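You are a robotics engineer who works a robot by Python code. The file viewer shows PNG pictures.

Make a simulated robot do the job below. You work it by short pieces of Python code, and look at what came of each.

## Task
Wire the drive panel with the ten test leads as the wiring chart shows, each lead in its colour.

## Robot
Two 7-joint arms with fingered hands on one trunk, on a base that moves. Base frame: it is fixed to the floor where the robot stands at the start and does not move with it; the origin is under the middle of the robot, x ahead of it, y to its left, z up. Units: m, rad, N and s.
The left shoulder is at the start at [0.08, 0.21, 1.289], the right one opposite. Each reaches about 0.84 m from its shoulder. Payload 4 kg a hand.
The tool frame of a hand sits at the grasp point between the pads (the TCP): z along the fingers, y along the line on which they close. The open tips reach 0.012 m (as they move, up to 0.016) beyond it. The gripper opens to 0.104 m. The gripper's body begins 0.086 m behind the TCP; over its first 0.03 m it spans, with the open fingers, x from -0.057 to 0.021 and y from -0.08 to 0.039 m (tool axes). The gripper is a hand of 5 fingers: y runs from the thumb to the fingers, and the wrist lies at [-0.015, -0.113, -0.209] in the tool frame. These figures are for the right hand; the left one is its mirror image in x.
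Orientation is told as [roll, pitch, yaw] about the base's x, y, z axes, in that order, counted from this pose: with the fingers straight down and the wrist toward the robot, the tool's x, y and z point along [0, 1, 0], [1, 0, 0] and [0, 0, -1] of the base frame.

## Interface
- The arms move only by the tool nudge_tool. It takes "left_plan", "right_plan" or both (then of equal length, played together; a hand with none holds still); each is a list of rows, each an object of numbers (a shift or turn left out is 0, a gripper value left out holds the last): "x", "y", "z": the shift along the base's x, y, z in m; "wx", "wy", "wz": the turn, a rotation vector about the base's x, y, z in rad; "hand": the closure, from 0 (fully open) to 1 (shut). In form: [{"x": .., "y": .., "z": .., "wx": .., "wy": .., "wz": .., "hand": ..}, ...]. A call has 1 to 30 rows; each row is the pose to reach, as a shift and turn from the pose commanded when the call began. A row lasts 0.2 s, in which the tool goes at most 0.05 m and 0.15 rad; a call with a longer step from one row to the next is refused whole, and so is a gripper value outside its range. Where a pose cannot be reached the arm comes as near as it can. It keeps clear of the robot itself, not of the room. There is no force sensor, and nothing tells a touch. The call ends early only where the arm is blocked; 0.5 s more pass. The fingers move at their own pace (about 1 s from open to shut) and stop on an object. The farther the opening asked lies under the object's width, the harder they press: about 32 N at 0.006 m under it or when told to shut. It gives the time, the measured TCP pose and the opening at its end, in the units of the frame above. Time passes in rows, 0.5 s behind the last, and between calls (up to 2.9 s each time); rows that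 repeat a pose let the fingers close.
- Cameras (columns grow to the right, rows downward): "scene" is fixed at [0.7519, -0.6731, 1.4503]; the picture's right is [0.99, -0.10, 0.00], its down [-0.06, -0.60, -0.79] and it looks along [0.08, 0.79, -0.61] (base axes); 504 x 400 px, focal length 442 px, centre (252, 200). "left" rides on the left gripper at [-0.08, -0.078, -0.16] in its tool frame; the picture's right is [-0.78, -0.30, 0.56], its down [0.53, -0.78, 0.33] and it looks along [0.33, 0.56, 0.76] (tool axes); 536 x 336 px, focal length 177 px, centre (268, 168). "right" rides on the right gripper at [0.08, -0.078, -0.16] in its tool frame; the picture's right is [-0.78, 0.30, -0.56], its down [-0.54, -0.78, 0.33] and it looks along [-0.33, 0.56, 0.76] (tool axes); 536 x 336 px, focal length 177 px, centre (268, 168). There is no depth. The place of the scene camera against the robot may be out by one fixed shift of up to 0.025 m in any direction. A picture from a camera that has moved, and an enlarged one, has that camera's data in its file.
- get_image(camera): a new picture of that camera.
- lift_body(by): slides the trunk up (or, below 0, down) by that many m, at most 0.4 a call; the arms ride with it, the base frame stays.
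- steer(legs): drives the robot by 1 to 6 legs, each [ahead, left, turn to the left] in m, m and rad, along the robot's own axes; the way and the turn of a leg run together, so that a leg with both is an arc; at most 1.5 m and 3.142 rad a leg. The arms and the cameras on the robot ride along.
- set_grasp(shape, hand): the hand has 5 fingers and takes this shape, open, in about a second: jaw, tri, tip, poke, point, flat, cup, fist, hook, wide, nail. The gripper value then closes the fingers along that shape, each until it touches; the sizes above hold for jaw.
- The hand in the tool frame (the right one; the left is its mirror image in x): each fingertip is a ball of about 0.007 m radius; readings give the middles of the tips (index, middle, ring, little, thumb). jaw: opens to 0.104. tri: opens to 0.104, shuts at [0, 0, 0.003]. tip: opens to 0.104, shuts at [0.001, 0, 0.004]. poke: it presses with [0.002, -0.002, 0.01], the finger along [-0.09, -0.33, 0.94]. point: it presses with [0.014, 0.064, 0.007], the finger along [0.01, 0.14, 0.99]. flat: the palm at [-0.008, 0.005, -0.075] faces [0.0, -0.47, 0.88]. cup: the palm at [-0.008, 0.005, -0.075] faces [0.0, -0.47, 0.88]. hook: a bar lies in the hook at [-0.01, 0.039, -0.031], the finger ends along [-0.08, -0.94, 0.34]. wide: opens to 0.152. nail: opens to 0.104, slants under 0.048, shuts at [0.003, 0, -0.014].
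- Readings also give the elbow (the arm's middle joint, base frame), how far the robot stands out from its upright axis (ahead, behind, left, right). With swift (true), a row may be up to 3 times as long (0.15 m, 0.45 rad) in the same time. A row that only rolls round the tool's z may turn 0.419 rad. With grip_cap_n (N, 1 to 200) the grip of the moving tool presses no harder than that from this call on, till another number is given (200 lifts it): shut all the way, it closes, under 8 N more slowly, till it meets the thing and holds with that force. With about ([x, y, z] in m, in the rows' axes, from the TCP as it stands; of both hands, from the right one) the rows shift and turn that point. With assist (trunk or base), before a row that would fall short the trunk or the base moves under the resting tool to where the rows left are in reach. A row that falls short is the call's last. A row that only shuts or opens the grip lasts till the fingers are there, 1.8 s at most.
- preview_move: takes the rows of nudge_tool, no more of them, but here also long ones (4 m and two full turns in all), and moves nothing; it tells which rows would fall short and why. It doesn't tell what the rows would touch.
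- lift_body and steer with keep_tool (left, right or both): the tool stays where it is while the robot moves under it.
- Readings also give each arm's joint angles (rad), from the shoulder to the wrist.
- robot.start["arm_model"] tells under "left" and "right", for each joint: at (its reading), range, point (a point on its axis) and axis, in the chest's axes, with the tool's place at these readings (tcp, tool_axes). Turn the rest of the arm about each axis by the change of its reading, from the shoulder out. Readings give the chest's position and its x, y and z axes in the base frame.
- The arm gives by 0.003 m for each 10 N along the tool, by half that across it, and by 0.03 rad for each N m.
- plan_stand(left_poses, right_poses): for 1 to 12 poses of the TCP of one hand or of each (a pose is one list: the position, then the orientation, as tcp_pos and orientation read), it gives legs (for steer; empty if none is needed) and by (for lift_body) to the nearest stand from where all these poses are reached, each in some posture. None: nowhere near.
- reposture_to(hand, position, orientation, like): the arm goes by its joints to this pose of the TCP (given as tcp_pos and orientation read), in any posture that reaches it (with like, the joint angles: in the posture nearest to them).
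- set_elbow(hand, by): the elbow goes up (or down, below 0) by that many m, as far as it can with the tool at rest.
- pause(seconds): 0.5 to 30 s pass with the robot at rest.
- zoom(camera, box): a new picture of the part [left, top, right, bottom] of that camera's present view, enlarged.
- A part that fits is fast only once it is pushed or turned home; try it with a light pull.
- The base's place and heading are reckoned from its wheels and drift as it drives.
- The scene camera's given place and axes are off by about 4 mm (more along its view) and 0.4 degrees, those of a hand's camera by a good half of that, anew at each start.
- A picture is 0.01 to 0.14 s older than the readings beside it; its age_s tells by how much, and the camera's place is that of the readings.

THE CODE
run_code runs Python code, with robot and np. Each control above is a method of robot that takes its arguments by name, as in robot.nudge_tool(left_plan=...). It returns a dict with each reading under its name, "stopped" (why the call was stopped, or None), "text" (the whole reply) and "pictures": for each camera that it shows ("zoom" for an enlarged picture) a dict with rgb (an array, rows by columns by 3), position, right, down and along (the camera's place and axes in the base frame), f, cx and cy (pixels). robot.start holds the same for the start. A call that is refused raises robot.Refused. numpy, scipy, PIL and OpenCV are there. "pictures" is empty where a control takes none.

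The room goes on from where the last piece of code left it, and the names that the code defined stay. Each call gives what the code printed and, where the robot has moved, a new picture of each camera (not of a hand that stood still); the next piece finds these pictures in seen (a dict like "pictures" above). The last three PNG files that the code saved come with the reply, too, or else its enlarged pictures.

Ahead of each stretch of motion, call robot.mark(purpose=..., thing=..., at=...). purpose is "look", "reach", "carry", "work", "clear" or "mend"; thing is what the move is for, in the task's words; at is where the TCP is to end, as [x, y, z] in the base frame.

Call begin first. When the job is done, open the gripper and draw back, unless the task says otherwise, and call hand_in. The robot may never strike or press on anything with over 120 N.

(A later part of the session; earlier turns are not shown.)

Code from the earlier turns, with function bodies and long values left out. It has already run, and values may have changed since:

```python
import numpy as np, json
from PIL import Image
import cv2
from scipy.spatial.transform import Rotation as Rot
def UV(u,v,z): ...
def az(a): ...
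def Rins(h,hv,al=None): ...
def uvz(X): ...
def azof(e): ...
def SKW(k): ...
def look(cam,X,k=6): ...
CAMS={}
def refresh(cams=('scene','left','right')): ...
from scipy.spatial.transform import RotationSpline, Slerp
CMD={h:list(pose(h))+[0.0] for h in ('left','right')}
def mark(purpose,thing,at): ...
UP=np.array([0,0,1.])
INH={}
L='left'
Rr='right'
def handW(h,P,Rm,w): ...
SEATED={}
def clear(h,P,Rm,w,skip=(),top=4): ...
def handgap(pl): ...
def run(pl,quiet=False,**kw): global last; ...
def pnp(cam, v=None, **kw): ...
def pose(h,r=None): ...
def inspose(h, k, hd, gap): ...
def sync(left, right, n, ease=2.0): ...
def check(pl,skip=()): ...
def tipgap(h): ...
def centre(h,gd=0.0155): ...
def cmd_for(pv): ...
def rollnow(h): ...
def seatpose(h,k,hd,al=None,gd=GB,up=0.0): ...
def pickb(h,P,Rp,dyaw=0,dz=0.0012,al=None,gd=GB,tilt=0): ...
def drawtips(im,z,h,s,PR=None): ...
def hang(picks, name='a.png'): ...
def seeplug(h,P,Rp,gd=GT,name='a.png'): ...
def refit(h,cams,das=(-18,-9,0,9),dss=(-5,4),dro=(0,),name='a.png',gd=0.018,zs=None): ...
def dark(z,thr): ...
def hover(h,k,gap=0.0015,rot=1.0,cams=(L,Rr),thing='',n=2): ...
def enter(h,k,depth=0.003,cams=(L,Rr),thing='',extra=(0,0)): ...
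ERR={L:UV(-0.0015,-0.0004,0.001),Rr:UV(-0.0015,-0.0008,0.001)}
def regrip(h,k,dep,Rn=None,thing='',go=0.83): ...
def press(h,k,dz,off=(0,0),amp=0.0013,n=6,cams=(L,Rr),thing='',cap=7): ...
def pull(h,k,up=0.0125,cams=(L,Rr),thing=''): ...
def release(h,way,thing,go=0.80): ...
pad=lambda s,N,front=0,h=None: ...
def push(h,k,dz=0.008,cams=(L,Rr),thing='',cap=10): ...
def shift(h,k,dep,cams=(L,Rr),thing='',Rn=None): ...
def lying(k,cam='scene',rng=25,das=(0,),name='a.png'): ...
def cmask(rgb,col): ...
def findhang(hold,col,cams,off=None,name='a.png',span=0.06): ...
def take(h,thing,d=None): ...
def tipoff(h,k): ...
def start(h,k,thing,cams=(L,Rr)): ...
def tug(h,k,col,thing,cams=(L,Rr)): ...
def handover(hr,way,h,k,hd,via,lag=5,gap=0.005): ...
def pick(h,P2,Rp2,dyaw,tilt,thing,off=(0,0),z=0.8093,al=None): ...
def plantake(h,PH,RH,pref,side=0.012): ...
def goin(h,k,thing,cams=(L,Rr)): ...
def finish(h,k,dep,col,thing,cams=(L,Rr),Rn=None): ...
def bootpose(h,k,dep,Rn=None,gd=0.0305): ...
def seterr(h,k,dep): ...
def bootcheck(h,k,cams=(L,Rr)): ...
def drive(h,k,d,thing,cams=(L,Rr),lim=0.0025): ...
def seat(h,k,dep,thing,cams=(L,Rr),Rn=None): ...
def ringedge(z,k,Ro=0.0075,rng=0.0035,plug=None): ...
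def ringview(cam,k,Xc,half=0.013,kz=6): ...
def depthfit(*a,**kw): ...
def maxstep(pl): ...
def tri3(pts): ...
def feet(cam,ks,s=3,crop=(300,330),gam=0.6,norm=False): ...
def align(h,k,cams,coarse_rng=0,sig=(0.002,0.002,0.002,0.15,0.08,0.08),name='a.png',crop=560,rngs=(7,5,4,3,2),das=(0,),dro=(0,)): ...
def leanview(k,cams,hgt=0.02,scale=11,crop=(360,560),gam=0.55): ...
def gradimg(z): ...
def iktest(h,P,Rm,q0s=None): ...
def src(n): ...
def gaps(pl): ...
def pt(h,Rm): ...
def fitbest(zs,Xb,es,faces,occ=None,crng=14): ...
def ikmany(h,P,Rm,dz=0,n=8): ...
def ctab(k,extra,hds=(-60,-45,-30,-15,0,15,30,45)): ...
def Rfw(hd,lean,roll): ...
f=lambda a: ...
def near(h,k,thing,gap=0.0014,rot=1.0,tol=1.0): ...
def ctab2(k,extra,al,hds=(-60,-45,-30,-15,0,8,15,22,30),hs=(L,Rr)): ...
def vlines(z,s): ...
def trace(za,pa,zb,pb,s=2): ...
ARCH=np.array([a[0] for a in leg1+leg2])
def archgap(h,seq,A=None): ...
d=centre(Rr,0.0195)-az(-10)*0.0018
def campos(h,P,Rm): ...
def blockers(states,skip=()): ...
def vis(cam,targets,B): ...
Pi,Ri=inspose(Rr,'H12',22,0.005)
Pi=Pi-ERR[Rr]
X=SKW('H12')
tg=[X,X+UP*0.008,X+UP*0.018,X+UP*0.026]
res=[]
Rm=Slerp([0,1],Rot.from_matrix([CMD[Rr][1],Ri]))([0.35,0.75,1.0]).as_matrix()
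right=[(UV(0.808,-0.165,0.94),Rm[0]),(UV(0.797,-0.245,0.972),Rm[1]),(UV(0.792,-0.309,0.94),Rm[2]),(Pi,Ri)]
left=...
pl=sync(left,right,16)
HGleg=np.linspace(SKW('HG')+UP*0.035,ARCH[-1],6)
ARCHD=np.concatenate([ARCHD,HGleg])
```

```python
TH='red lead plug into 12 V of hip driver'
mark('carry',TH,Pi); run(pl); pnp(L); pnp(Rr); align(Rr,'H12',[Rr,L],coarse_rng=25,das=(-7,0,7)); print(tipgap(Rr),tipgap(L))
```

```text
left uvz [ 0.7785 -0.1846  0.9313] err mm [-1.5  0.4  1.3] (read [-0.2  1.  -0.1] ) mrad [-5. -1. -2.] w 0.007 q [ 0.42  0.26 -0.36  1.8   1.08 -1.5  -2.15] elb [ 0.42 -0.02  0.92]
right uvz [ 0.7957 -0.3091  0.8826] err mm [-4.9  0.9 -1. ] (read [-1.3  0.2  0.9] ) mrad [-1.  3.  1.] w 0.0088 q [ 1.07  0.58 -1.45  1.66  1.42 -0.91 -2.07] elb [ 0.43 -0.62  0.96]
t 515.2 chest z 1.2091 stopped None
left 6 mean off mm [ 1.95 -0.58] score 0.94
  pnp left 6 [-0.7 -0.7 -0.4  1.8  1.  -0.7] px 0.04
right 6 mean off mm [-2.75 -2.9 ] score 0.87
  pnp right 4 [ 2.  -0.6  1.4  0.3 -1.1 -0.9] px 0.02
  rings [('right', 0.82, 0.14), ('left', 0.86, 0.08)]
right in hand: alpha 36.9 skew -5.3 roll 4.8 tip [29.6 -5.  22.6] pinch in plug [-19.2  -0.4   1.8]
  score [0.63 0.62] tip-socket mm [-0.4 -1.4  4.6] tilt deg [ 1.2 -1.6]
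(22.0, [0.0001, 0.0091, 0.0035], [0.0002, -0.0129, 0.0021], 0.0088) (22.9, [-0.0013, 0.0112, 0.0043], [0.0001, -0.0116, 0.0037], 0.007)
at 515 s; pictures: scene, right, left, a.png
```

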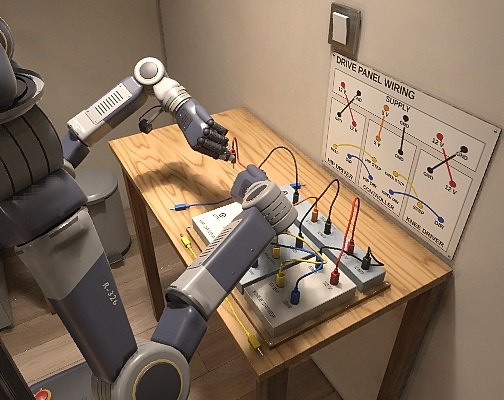

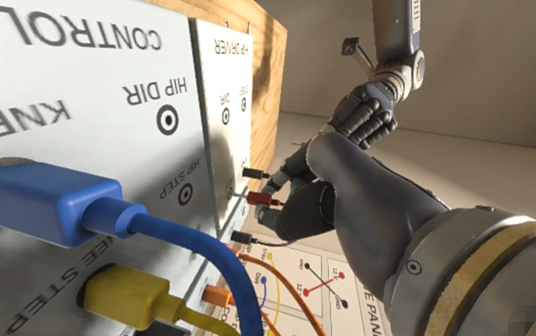

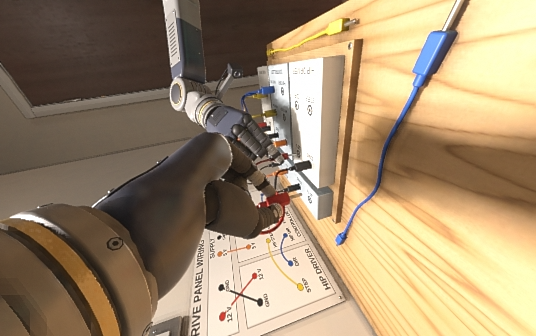

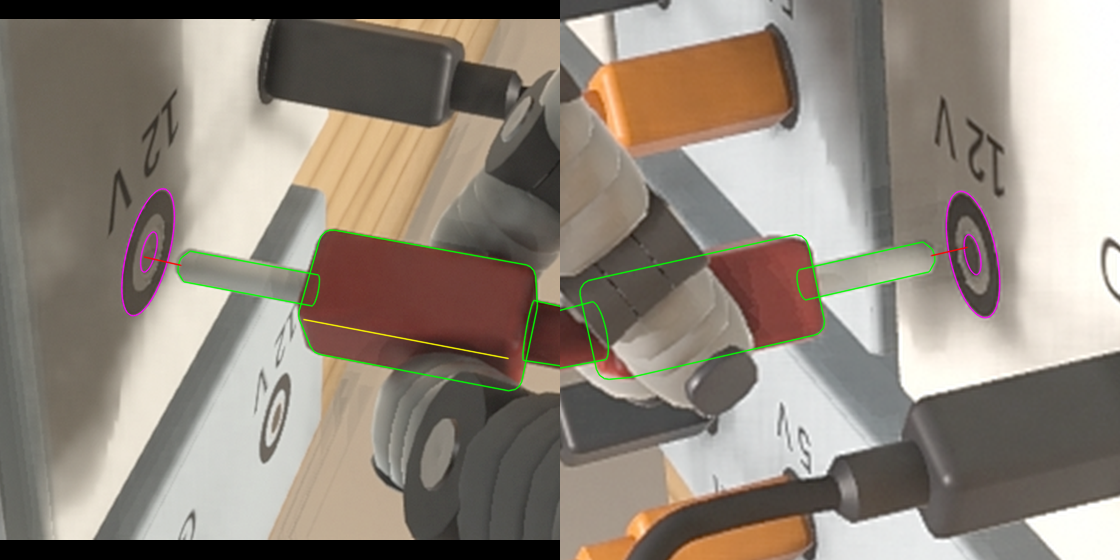

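```python
dep=near(Rr,'H12',TH); print(dep)
```

```text
left 6 mean off mm [ 1.7  -0.42] score 0.94
  pnp left 6 [-0.6 -0.7 -0.3  1.8  1.  -0.7] px 0.02
right 5 mean off mm [-0.52  0.66] score 0.92
  pnp right 4 [ 0.6  0.1 -0.3  0.7 -1.5 -1.1] px 0.03
right uvz [ 0.799  -0.3104  0.8809] err mm [-2.8 -0.7  0.5] (read [-1.1  0.2 -0.7] ) mrad [-0.  2.  2.] w 0.0088 q [ 1.05  0.58 -1.43  1.62  1.47 -0.92 -2.09] elb [ 0.43 -0.62  0.95]
t 515.9 chest z 1.2091 stopped None
  rings [('right', 0.79, 0.07), ('left', 0.84, 0.07)]
right in hand: alpha 36.9 skew -5.4 roll 4.6 tip [29.7 -4.9 22.6] pinch in plug [-19.4  -0.5   1.8]
  score [0.6  0.52] tip-socket mm [ 0.4 -0.2  1.2] tilt deg [-0.  -0.1]
left 6 mean off mm [ 1.73 -0.35] score 0.94
  pnp left 5 [-0.6 -0.8 -0.3  1.6  1.  -0.8] px 0.02
right 5 mean off mm [-0.54  1.54] score 0.89
  pnp right 4 [ 0.7  0.4 -0.8 -0.2  0.1 -0. ] px 0.02
right uvz [ 0.7989 -0.3102  0.8768] err mm [-2.4 -0.7  1.1] (read [-0.7 -0.7 -0.3] ) mrad [-1.  2.  3.] w 0.0088 q [ 1.06  0.57 -1.43  1.61  1.47 -0.92 -2.11] elb [ 0.43 -0.62  0.95]
t 516.8 chest z 1.2091 stopped None
  rings [('right', 0.75, 0.04), ('left', 0.83, 0.14)]
right in hand: alpha 37.0 skew -5.1 roll 4.6 tip [29.7 -4.8 22.6] pinch in plug [-19.3  -0.4   1.9]
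  score [0.59 0.45] tip-socket mm [ 0.4  0.1 -2.8] tilt deg [-0.   0.2]
right uvz [ 0.7971 -0.31    0.8689] err mm [-4.2 -0.6  1.2] (read [-1.4 -0.4  1.6] ) mrad [0. 3. 2.] w 0.0073 q [ 1.06  0.55 -1.44  1.6   1.47 -0.91 -2.14] elb [ 0.43 -0.61  0.95]
t 518.1 chest z 1.2091 stopped None
left 6 mean off mm [ 1.7  -0.38] score 0.93
  pnp left 6 [-0.6 -0.8 -0.3  1.9  0.9 -0.4] px 0.03
right 4 mean off mm [-1.67 -2.15] score 0.9
  pnp right 3 [ 1.7  0.3  0.7  0.1 -0.  -0. ] px 0.02
  rings [('right', 0.69, 0.11), ('left', 0.83, 0.08)]
right in hand: alpha 35.9 skew -6.0 roll 3.8 tip [29.  -4.8 22. ] pinch in plug [-18.2  -0.2   1.7]
  score [0.47 0.36] tip-socket mm [ 0.1 -0.2 -9.1] tilt deg [-0.7 -1.1]
(20.8, [0.0001, 0.0091, 0.0035], [0.0003, -0.0117, 0.003], 0.0073)
0.009078685807923793
at 518 s; pictures: scene, right, a.png
```

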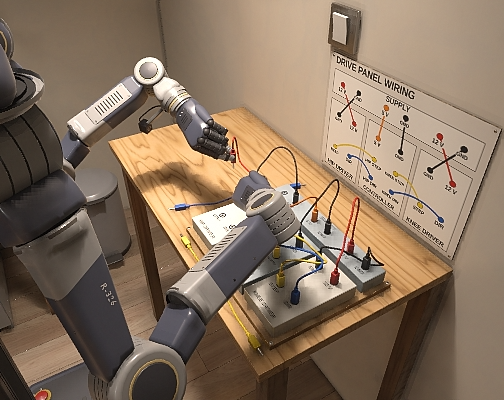

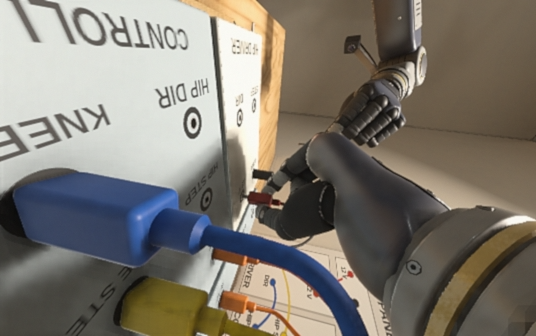

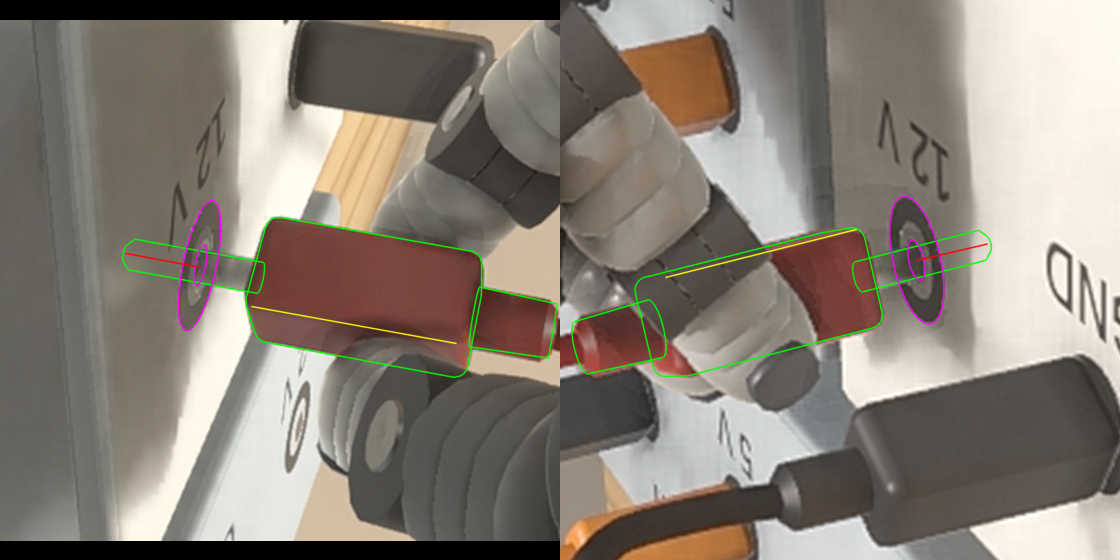

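```python
ERR[Rr]=UV(-0.0028,-0.0012,0)
d=finish(Rr,'H12',dep,'red',TH,Rn=Rins(Rr,az(22),np.radians(38)))
Image.fromarray(np.hstack([feet(Rr,['H12','HG'],norm=True),feet(L,['H12','HG'],norm=True)])).save('b.png')
```

```text
ERR [-3.2 -0.2  1. ]
right uvz [ 0.7963 -0.3104  0.8834] err mm [-3.4 -0.2  1.6] (read [-0.8 -0.2  0. ] ) mrad [2. 2. 1.] w 0.0033 q [ 1.03  0.61 -1.45  1.67  1.34 -0.92 -1.99] elb [ 0.44 -0.63  0.96]
t 521.6 chest z 1.2092 stopped None
left 6 mean off mm [ 1.77 -0.45] score 0.93
  pnp left 5 [-0.7 -0.8 -0.3  1.7  0.9 -0.3] px 0.02
right 6 mean off mm [-0.42  0.37] score 0.92
  pnp right 5 [ 0.6  0.7 -0.5 -0.5 -0.  -0.3] px 0.03
(18.0, [0.0009, 0.0067, 0.0039], [0.0006, -0.0113, 0.0029], 0.0033)
  depth mm 9.3 lateral [0.2 0.1] tilt [ 0.1 -0.4] face az 25 score 0.79
right in hand: alpha 38.0 skew -0.5 roll 3.4 tip [38.5 -2.4 32.1] pinch in plug [-31.1  -0.4   0.6]
  boot grip: gap 18.0 fore/aft mm 0.6 up mm -0.2
right uvz [ 0.7954 -0.3102  0.871 ] err mm [-4.7  1.1  6.8] (read [-1.3  0.4  5.8] ) mrad [ 8. -2.  1.] w 0.0043 q [ 1.05  0.6  -1.48  1.64  1.36 -0.89 -2.04] elb [ 0.44 -0.62  0.96]
t 523.5 chest z 1.2083 stopped None
left 5 mean off mm [-0.38  1.36] score 0.95
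  pnp left 5 [-0.6 -0.3  0.6  0.  -0.1 -0.1] px 0.01
right 4 mean off mm [-0.88  0.2 ] score 0.94
  pnp right 4 [ 1.  -0.5  0.1  0.1  0.6 -1.5] px 0.01
  depth mm 16.0 lateral [0.2 0. ] tilt [ 0.1 -0.2] face az 24 score 0.76
right in hand: alpha 37.6 skew -0.4 roll 1.7 tip [33.8 -1.8 29.9] pinch in plug [-28.    0.8   0.4]
(19.3, [0.0012, 0.0085, 0.0043], [-0.0043, -0.0099, 0.002], 0.0043)
right uvz [ 0.7945 -0.3095  0.8747] err mm [-5.6  1.8  1.1] (read [-1.5 -0.3  1. ] ) mrad [-2.  3.  3.] w 0.0022 q [ 1.04  0.61 -1.47  1.66  1.35 -0.9  -2.01] elb [ 0.44 -0.62  0.96]
t 524.3 chest z 1.2081 stopped None
left 5 mean off mm [1.44 0.8 ] score 0.96
  pnp left 5 [-0.6 -1.4 -0.3  0.   0.7 -1.7] px 0.02
right 5 mean off mm [-2.26  1.9 ] score 0.95
  pnp right 5 [ 2.5 -0.3 -0.7  0.8 -0.3 -1.3] px 0.02
  depth mm 15.9 lateral [ 0.3 -0.1] tilt [-0.1  0.2] face az 24 score 0.67
right in hand: alpha 38.1 skew 0.2 roll 1.7 tip [36.2 -1.7 31.5] pinch in plug [-28.8   1.2  -0. ]
(20.8, [0.0027, 0.0096, 0.0043], [-0.0012, -0.0108, 0.0029], 0.0022)
HELD
at 524 s; pictures: scene, right, a.png, b.png
```

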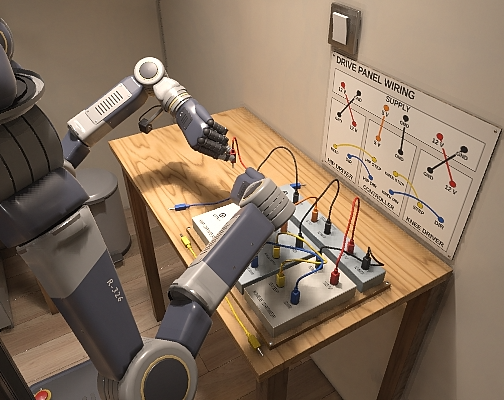

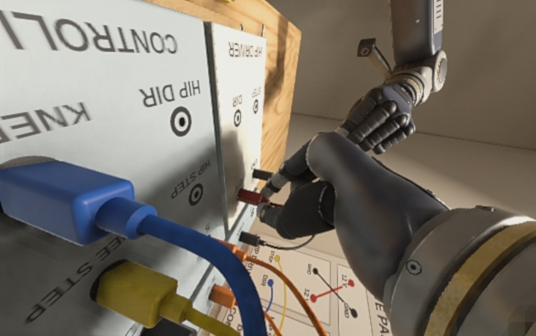

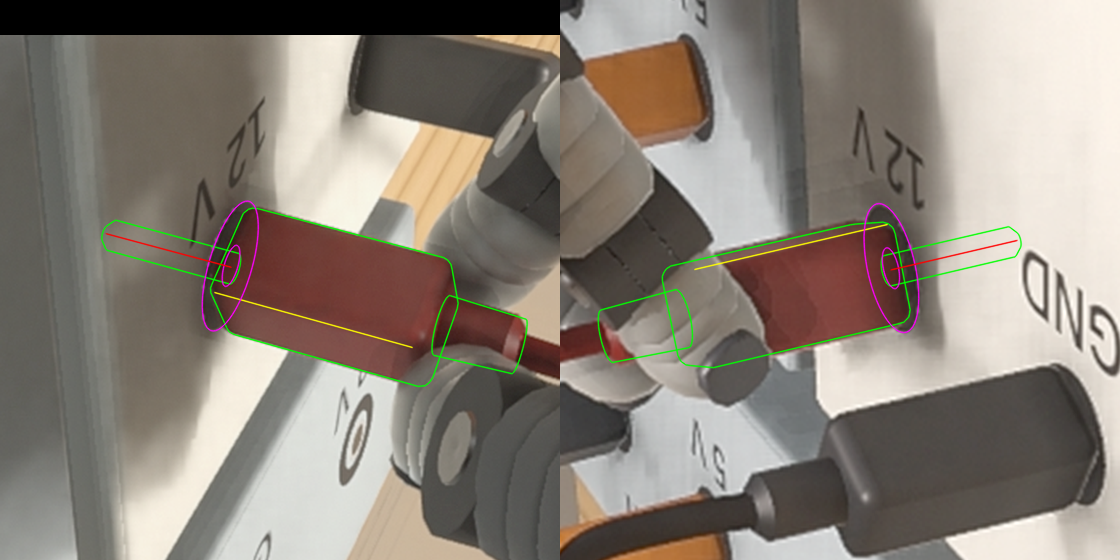

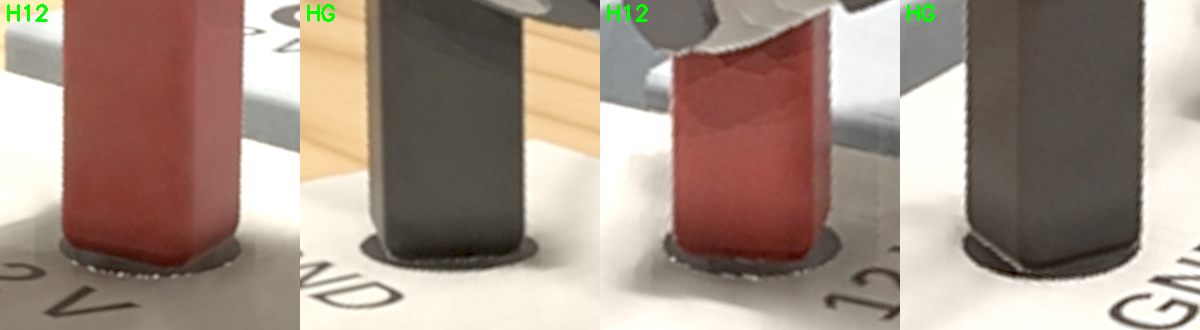

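```python
refresh(); X=UV(0.80,-0.23,0.93)
z1=look('scene',X,4); z2=look(L,pose(L)[0],3); z3=look(Rr,X,3)
for n_,z in zip('abc',(z1,z2,z3)): Image.fromarray((255*(cv2.resize(z['rgb'],None,fx=2,fy=2,interpolation=cv2.INTER_CUBIC)/255.)**0.7).astype(np.uint8)).save(n_+'.png')
```

```text
at 524 s; pictures: a.png, b.png, c.png
```

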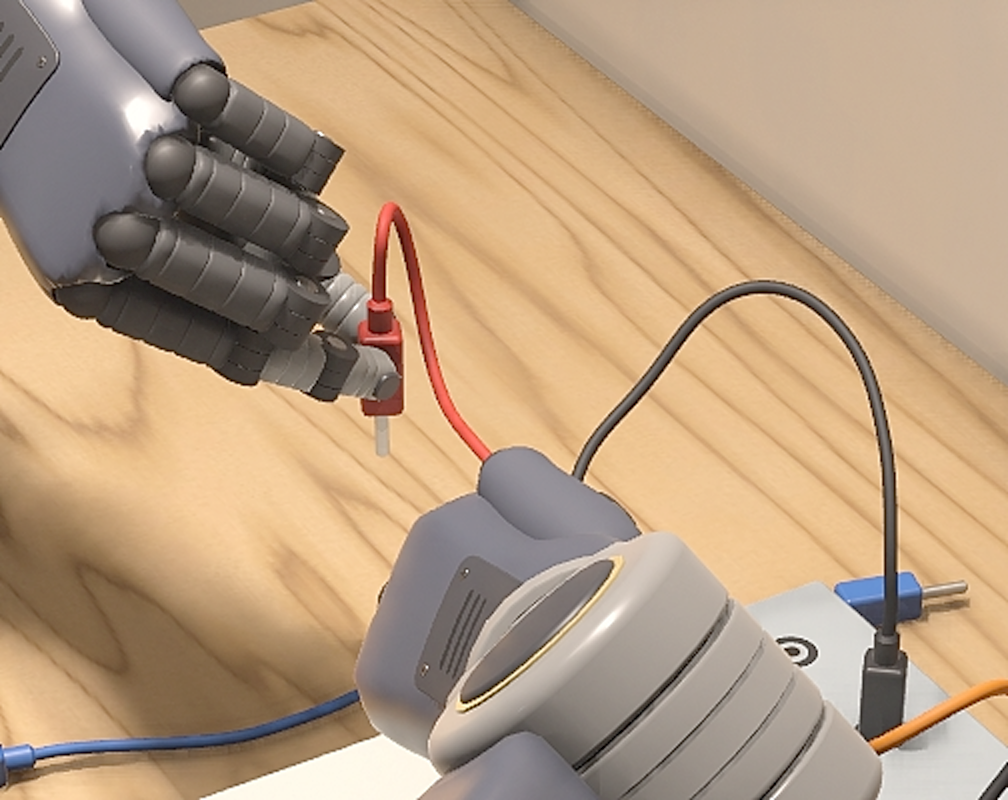

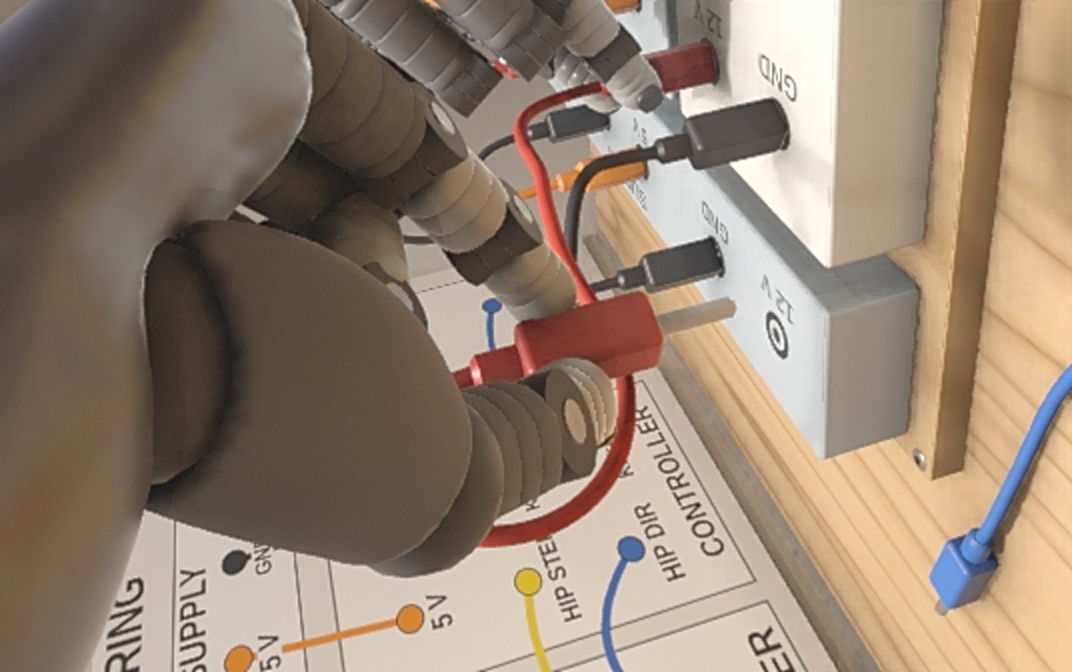

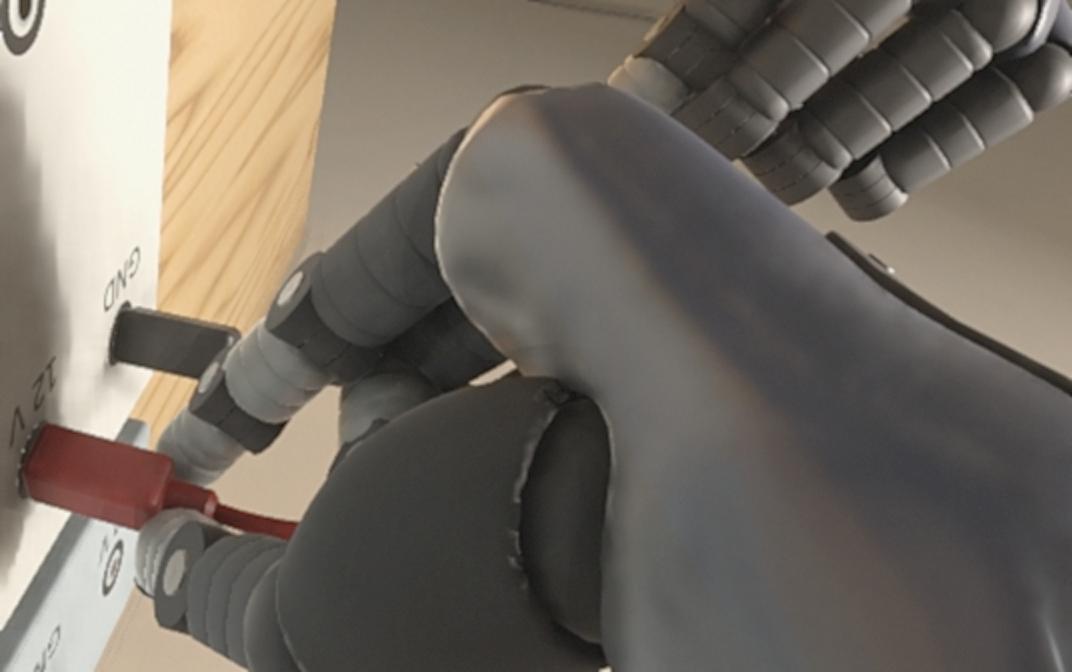

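```python
refit(L,[L,'scene'],das=(-7,0,7),dss=(-4,4))
ERR[L]=UV(-0.0015,0.0003,0.001)
for hd in (-55,-50,-45,-35,-25):
    Pi,Ri=inspose(L,'S12a',hd,-0.009); print(hd,pt(L,Ri),clear(L,Pi,Ri,0.018,top=3),np.round(iktest(L,Pi,Ri)[1:],3))
Pi,Ri=inspose(L,'S12a',-48,0.002); X=SKW('S12a'); tg=[X,X+UP*0.008,X+UP*0.018,X+UP*0.026]
res=[]
for u in (0.68,0.71,0.74):
  for v in (-0.40,-0.37,-0.34,-0.31,-0.28):
    for zz in (0.94,0.96,0.98):
      for hd in (-30,-15,0,15,30,40):
        P=UV(u,v,zz); Rm=Rfw(hd,53,90); c=campos(Rr,P,Rm); vv=vis(c,tg,blockers({Rr:(P,Rm,0.024),L:(Pi,Ri,0.012)}))
        if vv[:2].min()<3: continue
        res.append((round(float(vv[:3].min()),1),np.round(vv).tolist(),u,v,zz,hd,round(azof(c-X))))
res.sort(key=lambda a:-a[0])
for r in res[:20]: print(r)
print('scene',vis(CAMS['scene']['position'],tg,blockers({L:(Pi,Ri,0.012)})))
```

```text
scores [0.78, 0.78, 0.55, 0.54, 0.49, 0.47]
left in hand: alpha 35.0 skew -1.3 roll -1.2 tip [-27.2  -1.4  28.8] pinch in plug [-19.9   0.5   5. ]
-55 (-145, 55) [(15.6, 'HG', 'index mid'), (15.6, 'HG', 'index prox'), (18.7, 'blocks', 'thumb tip')] [0.    0.263]
-50 (-140, 55) [(13.2, 'HG', 'index mid'), (13.2, 'HG', 'index prox'), (18.7, 'blocks', 'thumb tip')] [0.    0.351]
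-45 (-135, 55) [(11.8, 'HG', 'index mid'), (11.8, 'HG', 'index prox'), (18.7, 'blocks', 'thumb tip')] [0.    0.437]
-35 (-125, 55) [(11.0, 'HG', 'index prox'), (12.4, 'HG', 'index mid'), (18.7, 'blocks', 'thumb tip')] [0.    0.613]
-25 (-115, 55) [(12.0, 'HG', 'index prox'), (17.1, 'HG', 'index mid'), (18.1, 'SGa', 'index tip')] [0.   0.82]
(10.5, [11.0, 14.0, 10.0, 4.0], 0.71, -0.4, 0.94, 40, -129)
(10.3, [16.0, 18.0, 10.0, 4.0], 0.68, -0.4, 0.94, 40, -132)
(10.1, [14.0, 17.0, 10.0, 4.0], 0.74, -0.4, 0.94, 30, -130)
(10.0, [13.0, 17.0, 10.0, 4.0], 0.74, -0.37, 0.94, 40, -128)
(9.9, [10.0, 12.0, 10.0, 3.0], 0.68, -0.4, 0.94, 30, -137)
(9.9, [15.0, 14.0, 10.0, 3.0], 0.71, -0.4, 0.94, 30, -134)
(9.9, [13.0, 18.0, 10.0, 4.0], 0.74, -0.4, 0.96, 40, -125)
(9.8, [17.0, 18.0, 10.0, 3.0], 0.71, -0.37, 0.94, 40, -132)
(9.7, [13.0, 15.0, 10.0, 3.0], 0.68, -0.37, 0.94, 40, -135)
(9.7, [15.0, 18.0, 10.0, 4.0], 0.71, -0.4, 0.96, 40, -129)
(9.5, [17.0, 18.0, 10.0, 3.0], 0.68, -0.4, 0.96, 40, -132)
(9.4, [11.0, 13.0, 9.0, 3.0], 0.71, -0.37, 0.94, 30, -137)
(9.4, [16.0, 18.0, 9.0, 3.0], 0.74, -0.37, 0.94, 30, -134)
(9.3, [18.0, 18.0, 9.0, 3.0], 0.74, -0.4, 0.96, 30, -130)
(9.2, [18.0, 17.0, 9.0, 3.0], 0.74, -0.37, 0.96, 40, -128)
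(9.2, [19.0, 18.0, 9.0, 3.0], 0.74, -0.34, 0.94, 40, -131)
(9.1, [11.0, 14.0, 9.0, 2.0], 0.68, -0.4, 0.96, 30, -137)
(9.1, [16.0, 18.0, 9.0, 3.0], 0.71, -0.4, 0.96, 30, -134)
(9.1, [14.0, 16.0, 9.0, 3.0], 0.71, -0.34, 0.94, 40, -135)
(9.1, [18.0, 17.0, 9.0, 4.0], 0.74, -0.4, 0.98, 40, -125)
scene [17.11423756 11.39586065  4.86016518  1.37384706]
at 524 s; pictures: a.png
```

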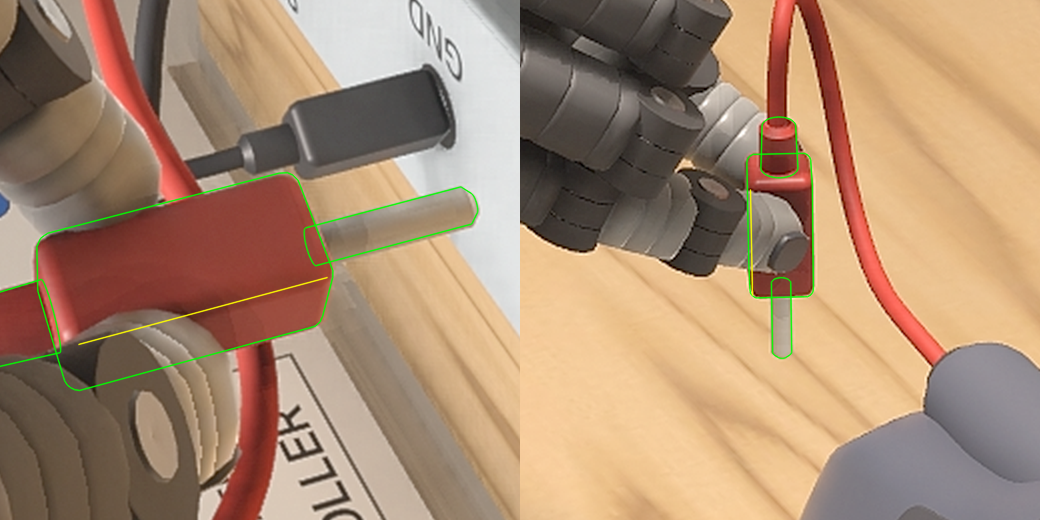

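```python
pl,Pi=handover(Rr,[(UV(0.735,-0.35,0.955),Rfw(30,53,90),0.76)],L,'S12a',-50,[UV(-0.028,0.075,0.04),UV(-0.010,0.03,0.018)],lag=4)
print(gaps(pl)); check(pl,skip=('H12',)); print(archgap(L,pl[L]))
```

```text
[0.066 0.066 0.065 0.076 0.096 0.116 0.125 0.135 0.132 0.121 0.113 0.109
 0.109]
right min margin 0.64 max err 0.0 max dq 0.12
left min margin 0.39 max err 0.0 max dq 0.21
hand gap 0.065
right tightest ((11.1, 'HG', 'index tip'), 0)
left tightest ((24.0, 'HG', 'index mid'), 12)
tcp dist [0.14  0.139 0.163 0.187 0.192 0.177 0.175]
right max step 0.037 0.058
left max step 0.023 0.129
['every row is in reach']
[57, 57, 57, 57, 54, 44, 37, 33, 19, 1, -6, -7, -7]
at 524 s; pictures: scene
```

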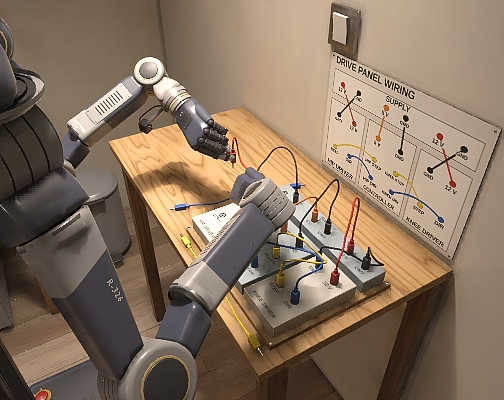

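```python
TH='red lead plug into 12 V of supply'
mark('carry',TH,Pi); run(pl); pnp(L); pnp(Rr); align(L,'S12a',[L,Rr],coarse_rng=25,das=(-7,0,7)); print(tipgap(L))
z1=look('scene',UV(0.85,-0.27,0.90),5); Image.fromarray((255*(cv2.resize(z1['rgb'],None,fx=2,fy=2,interpolation=cv2.INTER_CUBIC)/255.)**0.7).astype(np.uint8)).save('b.png')
```

```text
right uvz [ 0.7314 -0.3512  0.954 ] err mm [-3.6 -1.2 -1. ] (read [-1.2 -0.9 -0.4] ) mrad [-4.  2.  2.] w 0.0251 q [ 1.28  0.71 -1.46  1.93  1.54 -1.17 -2.  ] elb [ 0.41 -0.66  0.98]
left uvz [ 0.8669 -0.2603  0.8875] err mm [-1.5  1.3  2.6] (read [ 1.1 -0.6  0.5] ) mrad [-1.  4. -2.] w 0.0065 q [ 0.16  0.75 -0.41  0.94  1.38 -1.51 -2.61] elb [ 0.56 -0.01  0.98]
t 528.0 chest z 1.2075 stopped None
left 3 mean off mm [-1.23  1.13] score 0.94
  pnp left 3 [ 1.3 -1.7 -0.2 -0.1  0.   0.9] px 0.01
right 5 mean off mm [-1.06 -3.38] score 0.92
  pnp right 5 [ 0.6  1.2  1.6 -0.6 -0.1 -1.7] px 0.02
  rings [('left', 0.93, 0.0), ('right', 0.87, 0.05)]
left in hand: alpha 33.4 skew -0.6 roll 0.7 tip [-28.   -1.8  27.7] pinch in plug [-19.8   0.3   4.7]
  score [0.74 0.69] tip-socket mm [-0.2  0.2  6.4] tilt deg [-1.8  0.8]
(21.2, [-0.001, 0.0096, 0.0041], [0.0001, -0.0116, 0.0037], 0.0065)
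at 528 s; pictures: scene, right, left, a.png, b.png
```

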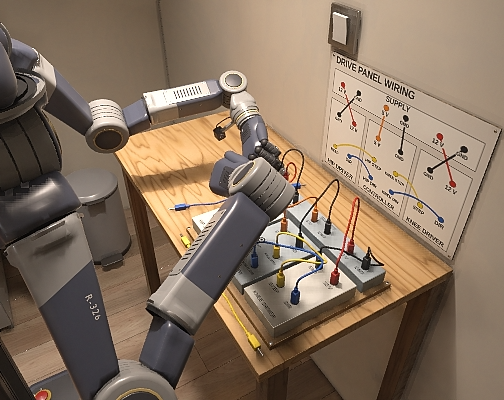

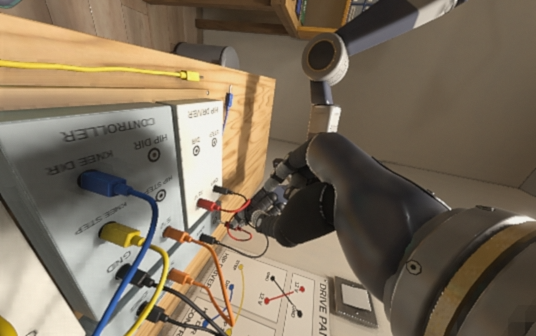

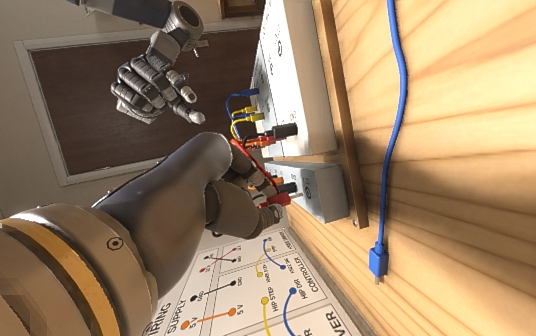

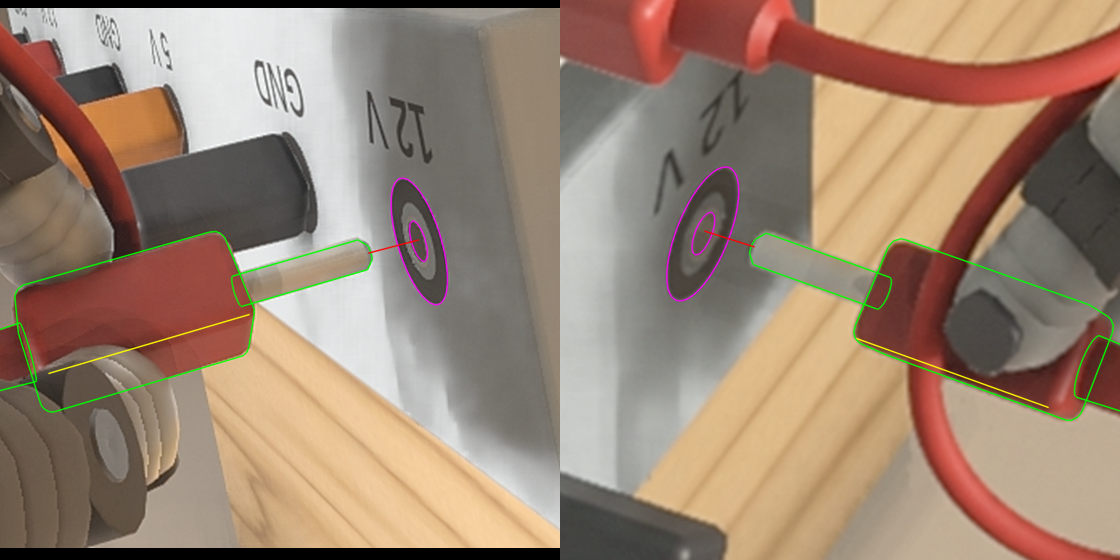

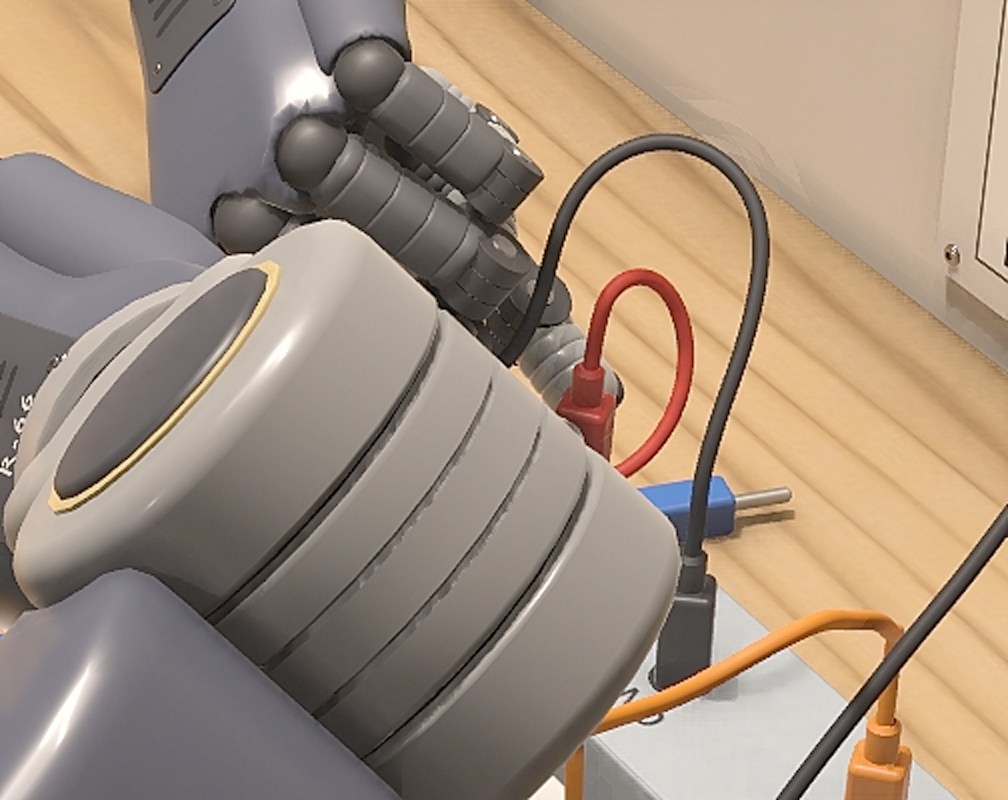

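```python
dep=near(L,'S12a',TH); print(dep)
```

```text
left 3 mean off mm [-0.17  0.6 ] score 0.9
  pnp left 3 [ 0.4 -0.9 -0.2 -0.2  1.6 -0.2] px 0.04
right 5 mean off mm [-1.  -3.3] score 0.9
  pnp right 4 [ 0.4  1.   1.6 -0.1 -0.7 -1.4] px 0.02
left uvz [ 0.8662 -0.2619  0.8823] err mm [-1.1 -0.6  2.6] (read [0.3 0.5 2.5] ) mrad [ 1. -1. -0.] w 0.0065 q [ 0.17  0.72 -0.4   0.96  1.38 -1.49 -2.66] elb [ 0.55 -0.01  0.97]
t 528.7 chest z 1.2075 stopped None
  rings [('left', 0.81, 0.08), ('right', 0.8, 0.12)]
left in hand: alpha 33.1 skew -0.7 roll 2.3 tip [-28.   -1.7  27.7] pinch in plug [-19.8   0.    4.9]
  score [0.65 0.57] tip-socket mm [-0.   0.   1.6] tilt deg [0.2 0.4]
left 2 mean off mm [-0.15 -1.  ] score 0.84
  pnp left 1 [ 0.9  0.  -0.3  0.1 -0.2  0.2] px 0.0
right 5 mean off mm [-1.02 -3.32] score 0.9
  pnp right 4 [ 0.5  1.1  1.6 -0.6 -0.2 -1.6] px 0.03
left uvz [ 0.8661 -0.26    0.8771] err mm [-1.2  1.3  2.5] (read [-0.5 -0.4  1.3] ) mrad [ 2. -2. -2.] w 0.0065 q [ 0.17  0.72 -0.4   0.94  1.37 -1.49 -2.67] elb [ 0.55 -0.01  0.97]
t 529.5 chest z 1.2075 stopped None
  rings [('left', 0.73, 0.72), ('right', 0.78, 0.05)]
left in hand: alpha 34.6 skew -0.6 roll 3.3 tip [-27.2  -0.8  28.8] pinch in plug [-19.8  -0.9   5.2]
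  score [0.53 0.47] tip-socket mm [ 0.1  0.3 -3.5] tilt deg [ 1.2 -0.9]
left uvz [ 0.8669 -0.2601  0.8705] err mm [-1.   1.6  3.9] (read [-1.5  1.1  2.3] ) mrad [-1. -1. -3.] w 0.0044 q [ 0.16  0.72 -0.4   0.92  1.38 -1.48 -2.7 ] elb [ 0.55 -0.01  0.97]
t 530.9 chest z 1.2075 stopped None
  pnp left 0 [0. 0. 0. 0. 0. 0.] px None
right 5 mean off mm [-1.14 -3.58] score 0.89
  pnp right 4 [ 0.5  1.1  1.6  0.2 -0.5 -1.5] px 0.02
  rings [('left', 0.64, 1.68), ('right', 0.75, 0.21)]
left in hand: alpha 33.3 skew -2.5 roll -1.3 tip [-27.3  -0.4  28.1] pinch in plug [-20.   -1.4   5.4]
  score [0.43 0.42] tip-socket mm [ 0.1  0.4 -9.7] tilt deg [1.6 1.2]
(21.0, [-0.0008, 0.0101, 0.0044], [0.001, -0.0108, 0.0029], 0.0044)
0.00972772641766164
at 531 s; pictures: scene, left, a.png
```

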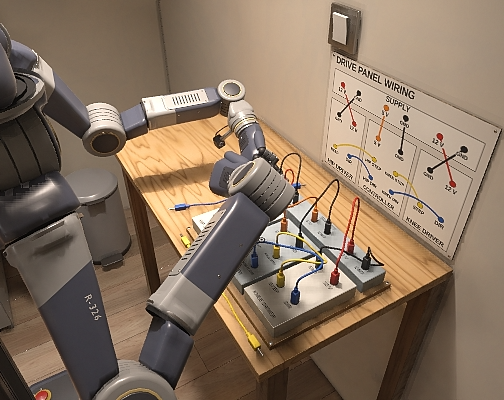

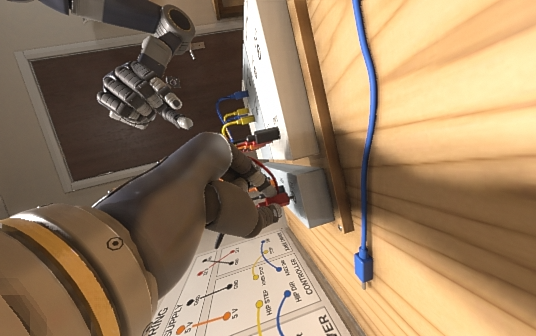

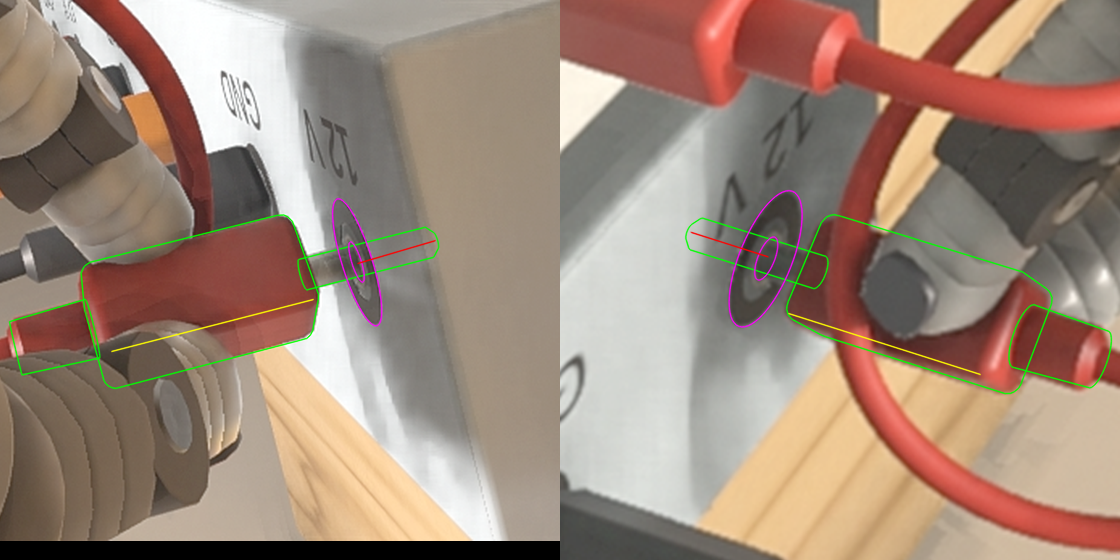

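```python
ERR[L]=UV(-0.0008,-0.0002,0); seterr(L,'S12a',dep)
d=shift(L,'S12a',dep,thing=TH,Rn=Rins(L,az(-50),np.radians(38)))
print(1000*uvz(centre(L,0.031)))
```

```text
ERR [-1.2  0.8  2. ]
left uvz [ 0.8698 -0.2666  0.8821] err mm [-0.8  0.8  2. ] (read [-1.  -0.3  0.4] ) mrad [-4. -4. -3.] w 0.0019 q [ 0.14  0.77 -0.42  0.92  1.34 -1.5  -2.58] elb [ 0.56 -0.01  0.98]
t 533.9 chest z 1.2075 stopped None
left 5 mean off mm [ 0.74 -0.14] score 0.89
  pnp left 4 [-0.3 -1.6 -0.4  1.   0.5 -1.6] px 0.02
right 5 mean off mm [-1.04 -3.46] score 0.89
  pnp right 4 [ 0.5  1.2  1.6 -0.6 -0.2 -1.6] px 0.03
(19.2, [-0.0006, 0.0073, 0.0059], [0.0, -0.0117, 0.0035], 0.0019)
  depth mm 9.9 lateral [ 0.2 -0.4] tilt [-0.1  0.7] face az 35 score 0.65
left in hand: alpha 37.2 skew -0.4 roll -4.6 tip [-38.1  -3.3  31.7] pinch in plug [-30.2  -1.3  -0.7]
[1.5 1.1 0.3]
at 534 s; pictures: scene, left, a.png
```

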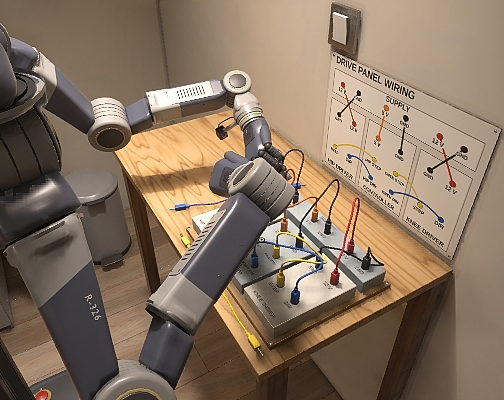

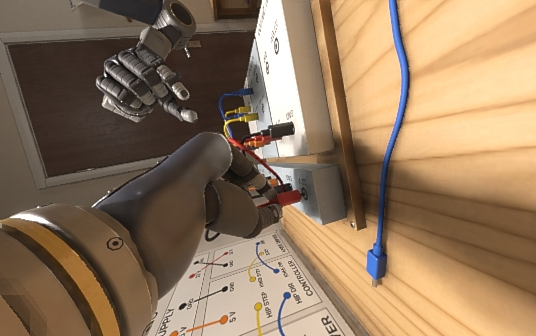

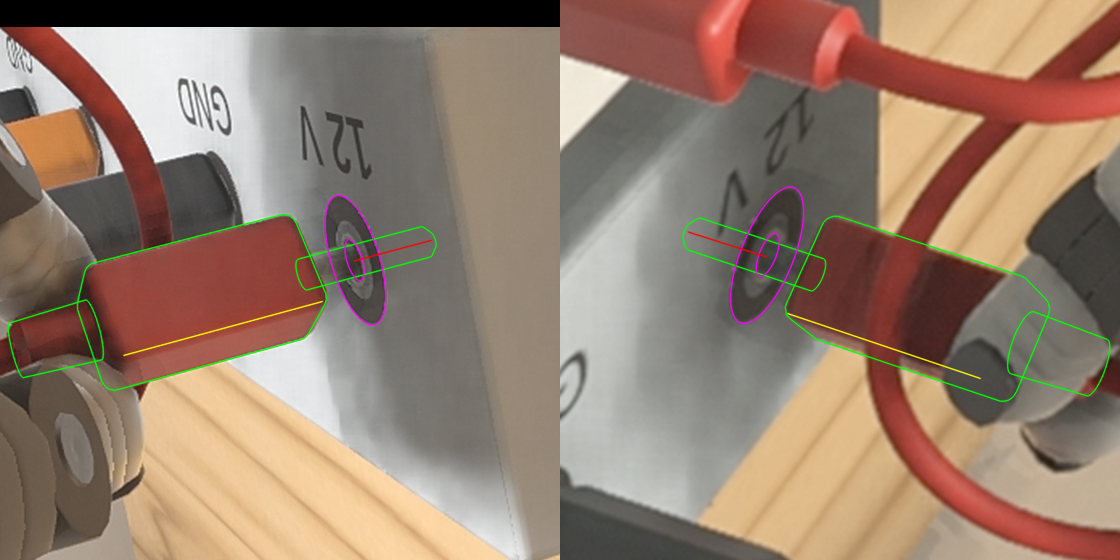

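```python
d=drive(L,'S12a',d,TH)
if d is not None and d>0.0156: d=tug(L,'S12a','red',TH.replace(' into ',' in ')); print('HELD' if 'S12a' in SEATED else 'CAME UP')
Image.fromarray(np.hstack([feet(Rr,['S12a','H12'],norm=True),feet(L,['S12a','SGa'],norm=True)])).save('b.png')
```

```text
boot grip: gap 19.2 fore/aft mm 0.1 up mm 0.3
left uvz [ 0.8692 -0.2645  0.8718] err mm [-2.   1.9  8.3] (read [-1.3 -1.1  5.8] ) mrad [ -9. -13.  -4.] w 0.0002 q [ 0.14  0.76 -0.42  0.89  1.35 -1.48 -2.62] elb [ 0.56 -0.01  0.98]
t 535.6 chest z 1.2098 stopped None
left 2 mean off mm [-0.4 -0.5] score 0.93
  pnp left 2 [ 0.4 -0.9 -0.3  0.9  0.3 -0.6] px 0.05
right 4 mean off mm [-1.07 -2.3 ] score 0.93
  pnp right 4 [ 0.8  0.3  1.4  0.3 -0.4 -0.8] px 0.02
  depth mm 15.8 lateral [ 0.2 -0.1] tilt [-0.1  0.7] face az 36 score 0.66
left in hand: alpha 36.6 skew -0.5 roll -4.0 tip [-34.1  -1.8  29.9] pinch in plug [-27.7  -0.7  -0.6]
(20.7, [-0.0015, 0.0091, 0.0046], [0.0046, -0.0107, 0.0038], 0.0002)
left uvz [ 0.8695 -0.2649  0.876 ] err mm [-1.7  1.5  2. ] (read [-0.5  0.5  0.5] ) mrad [-3. -4. -4.] w 0.0002 q [ 0.14  0.76 -0.42  0.91  1.34 -1.49 -2.6 ] elb [ 0.56 -0.01  0.98]
t 536.4 chest z 1.209 stopped None
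left 2 mean off mm [0.45 2.2 ] score 0.94
  pnp left 2 [-0.3 -1.4  0.3  0.5  0.5 -1.1] px 0.06
right 4 mean off mm [-1.25  0.58] score 0.94
  pnp right 4 [ 1.1 -1.1  0.4 -0.3 -0.7 -0.4] px 0.02
  depth mm 16.0 lateral [ 0.3 -0.2] tilt [-0.6  0.6] face az 36 score 0.57
left in hand: alpha 36.9 skew 0.0 roll -3.5 tip [-37.7  -2.5  33.2] pinch in plug [-31.5   0.3  -0.1]
(18.8, [-0.0012, 0.0069, 0.0043], [0.0018, -0.0117, 0.0042], 0.0002)
HELD
at 536 s; pictures: scene, left, a.png, b.png
```

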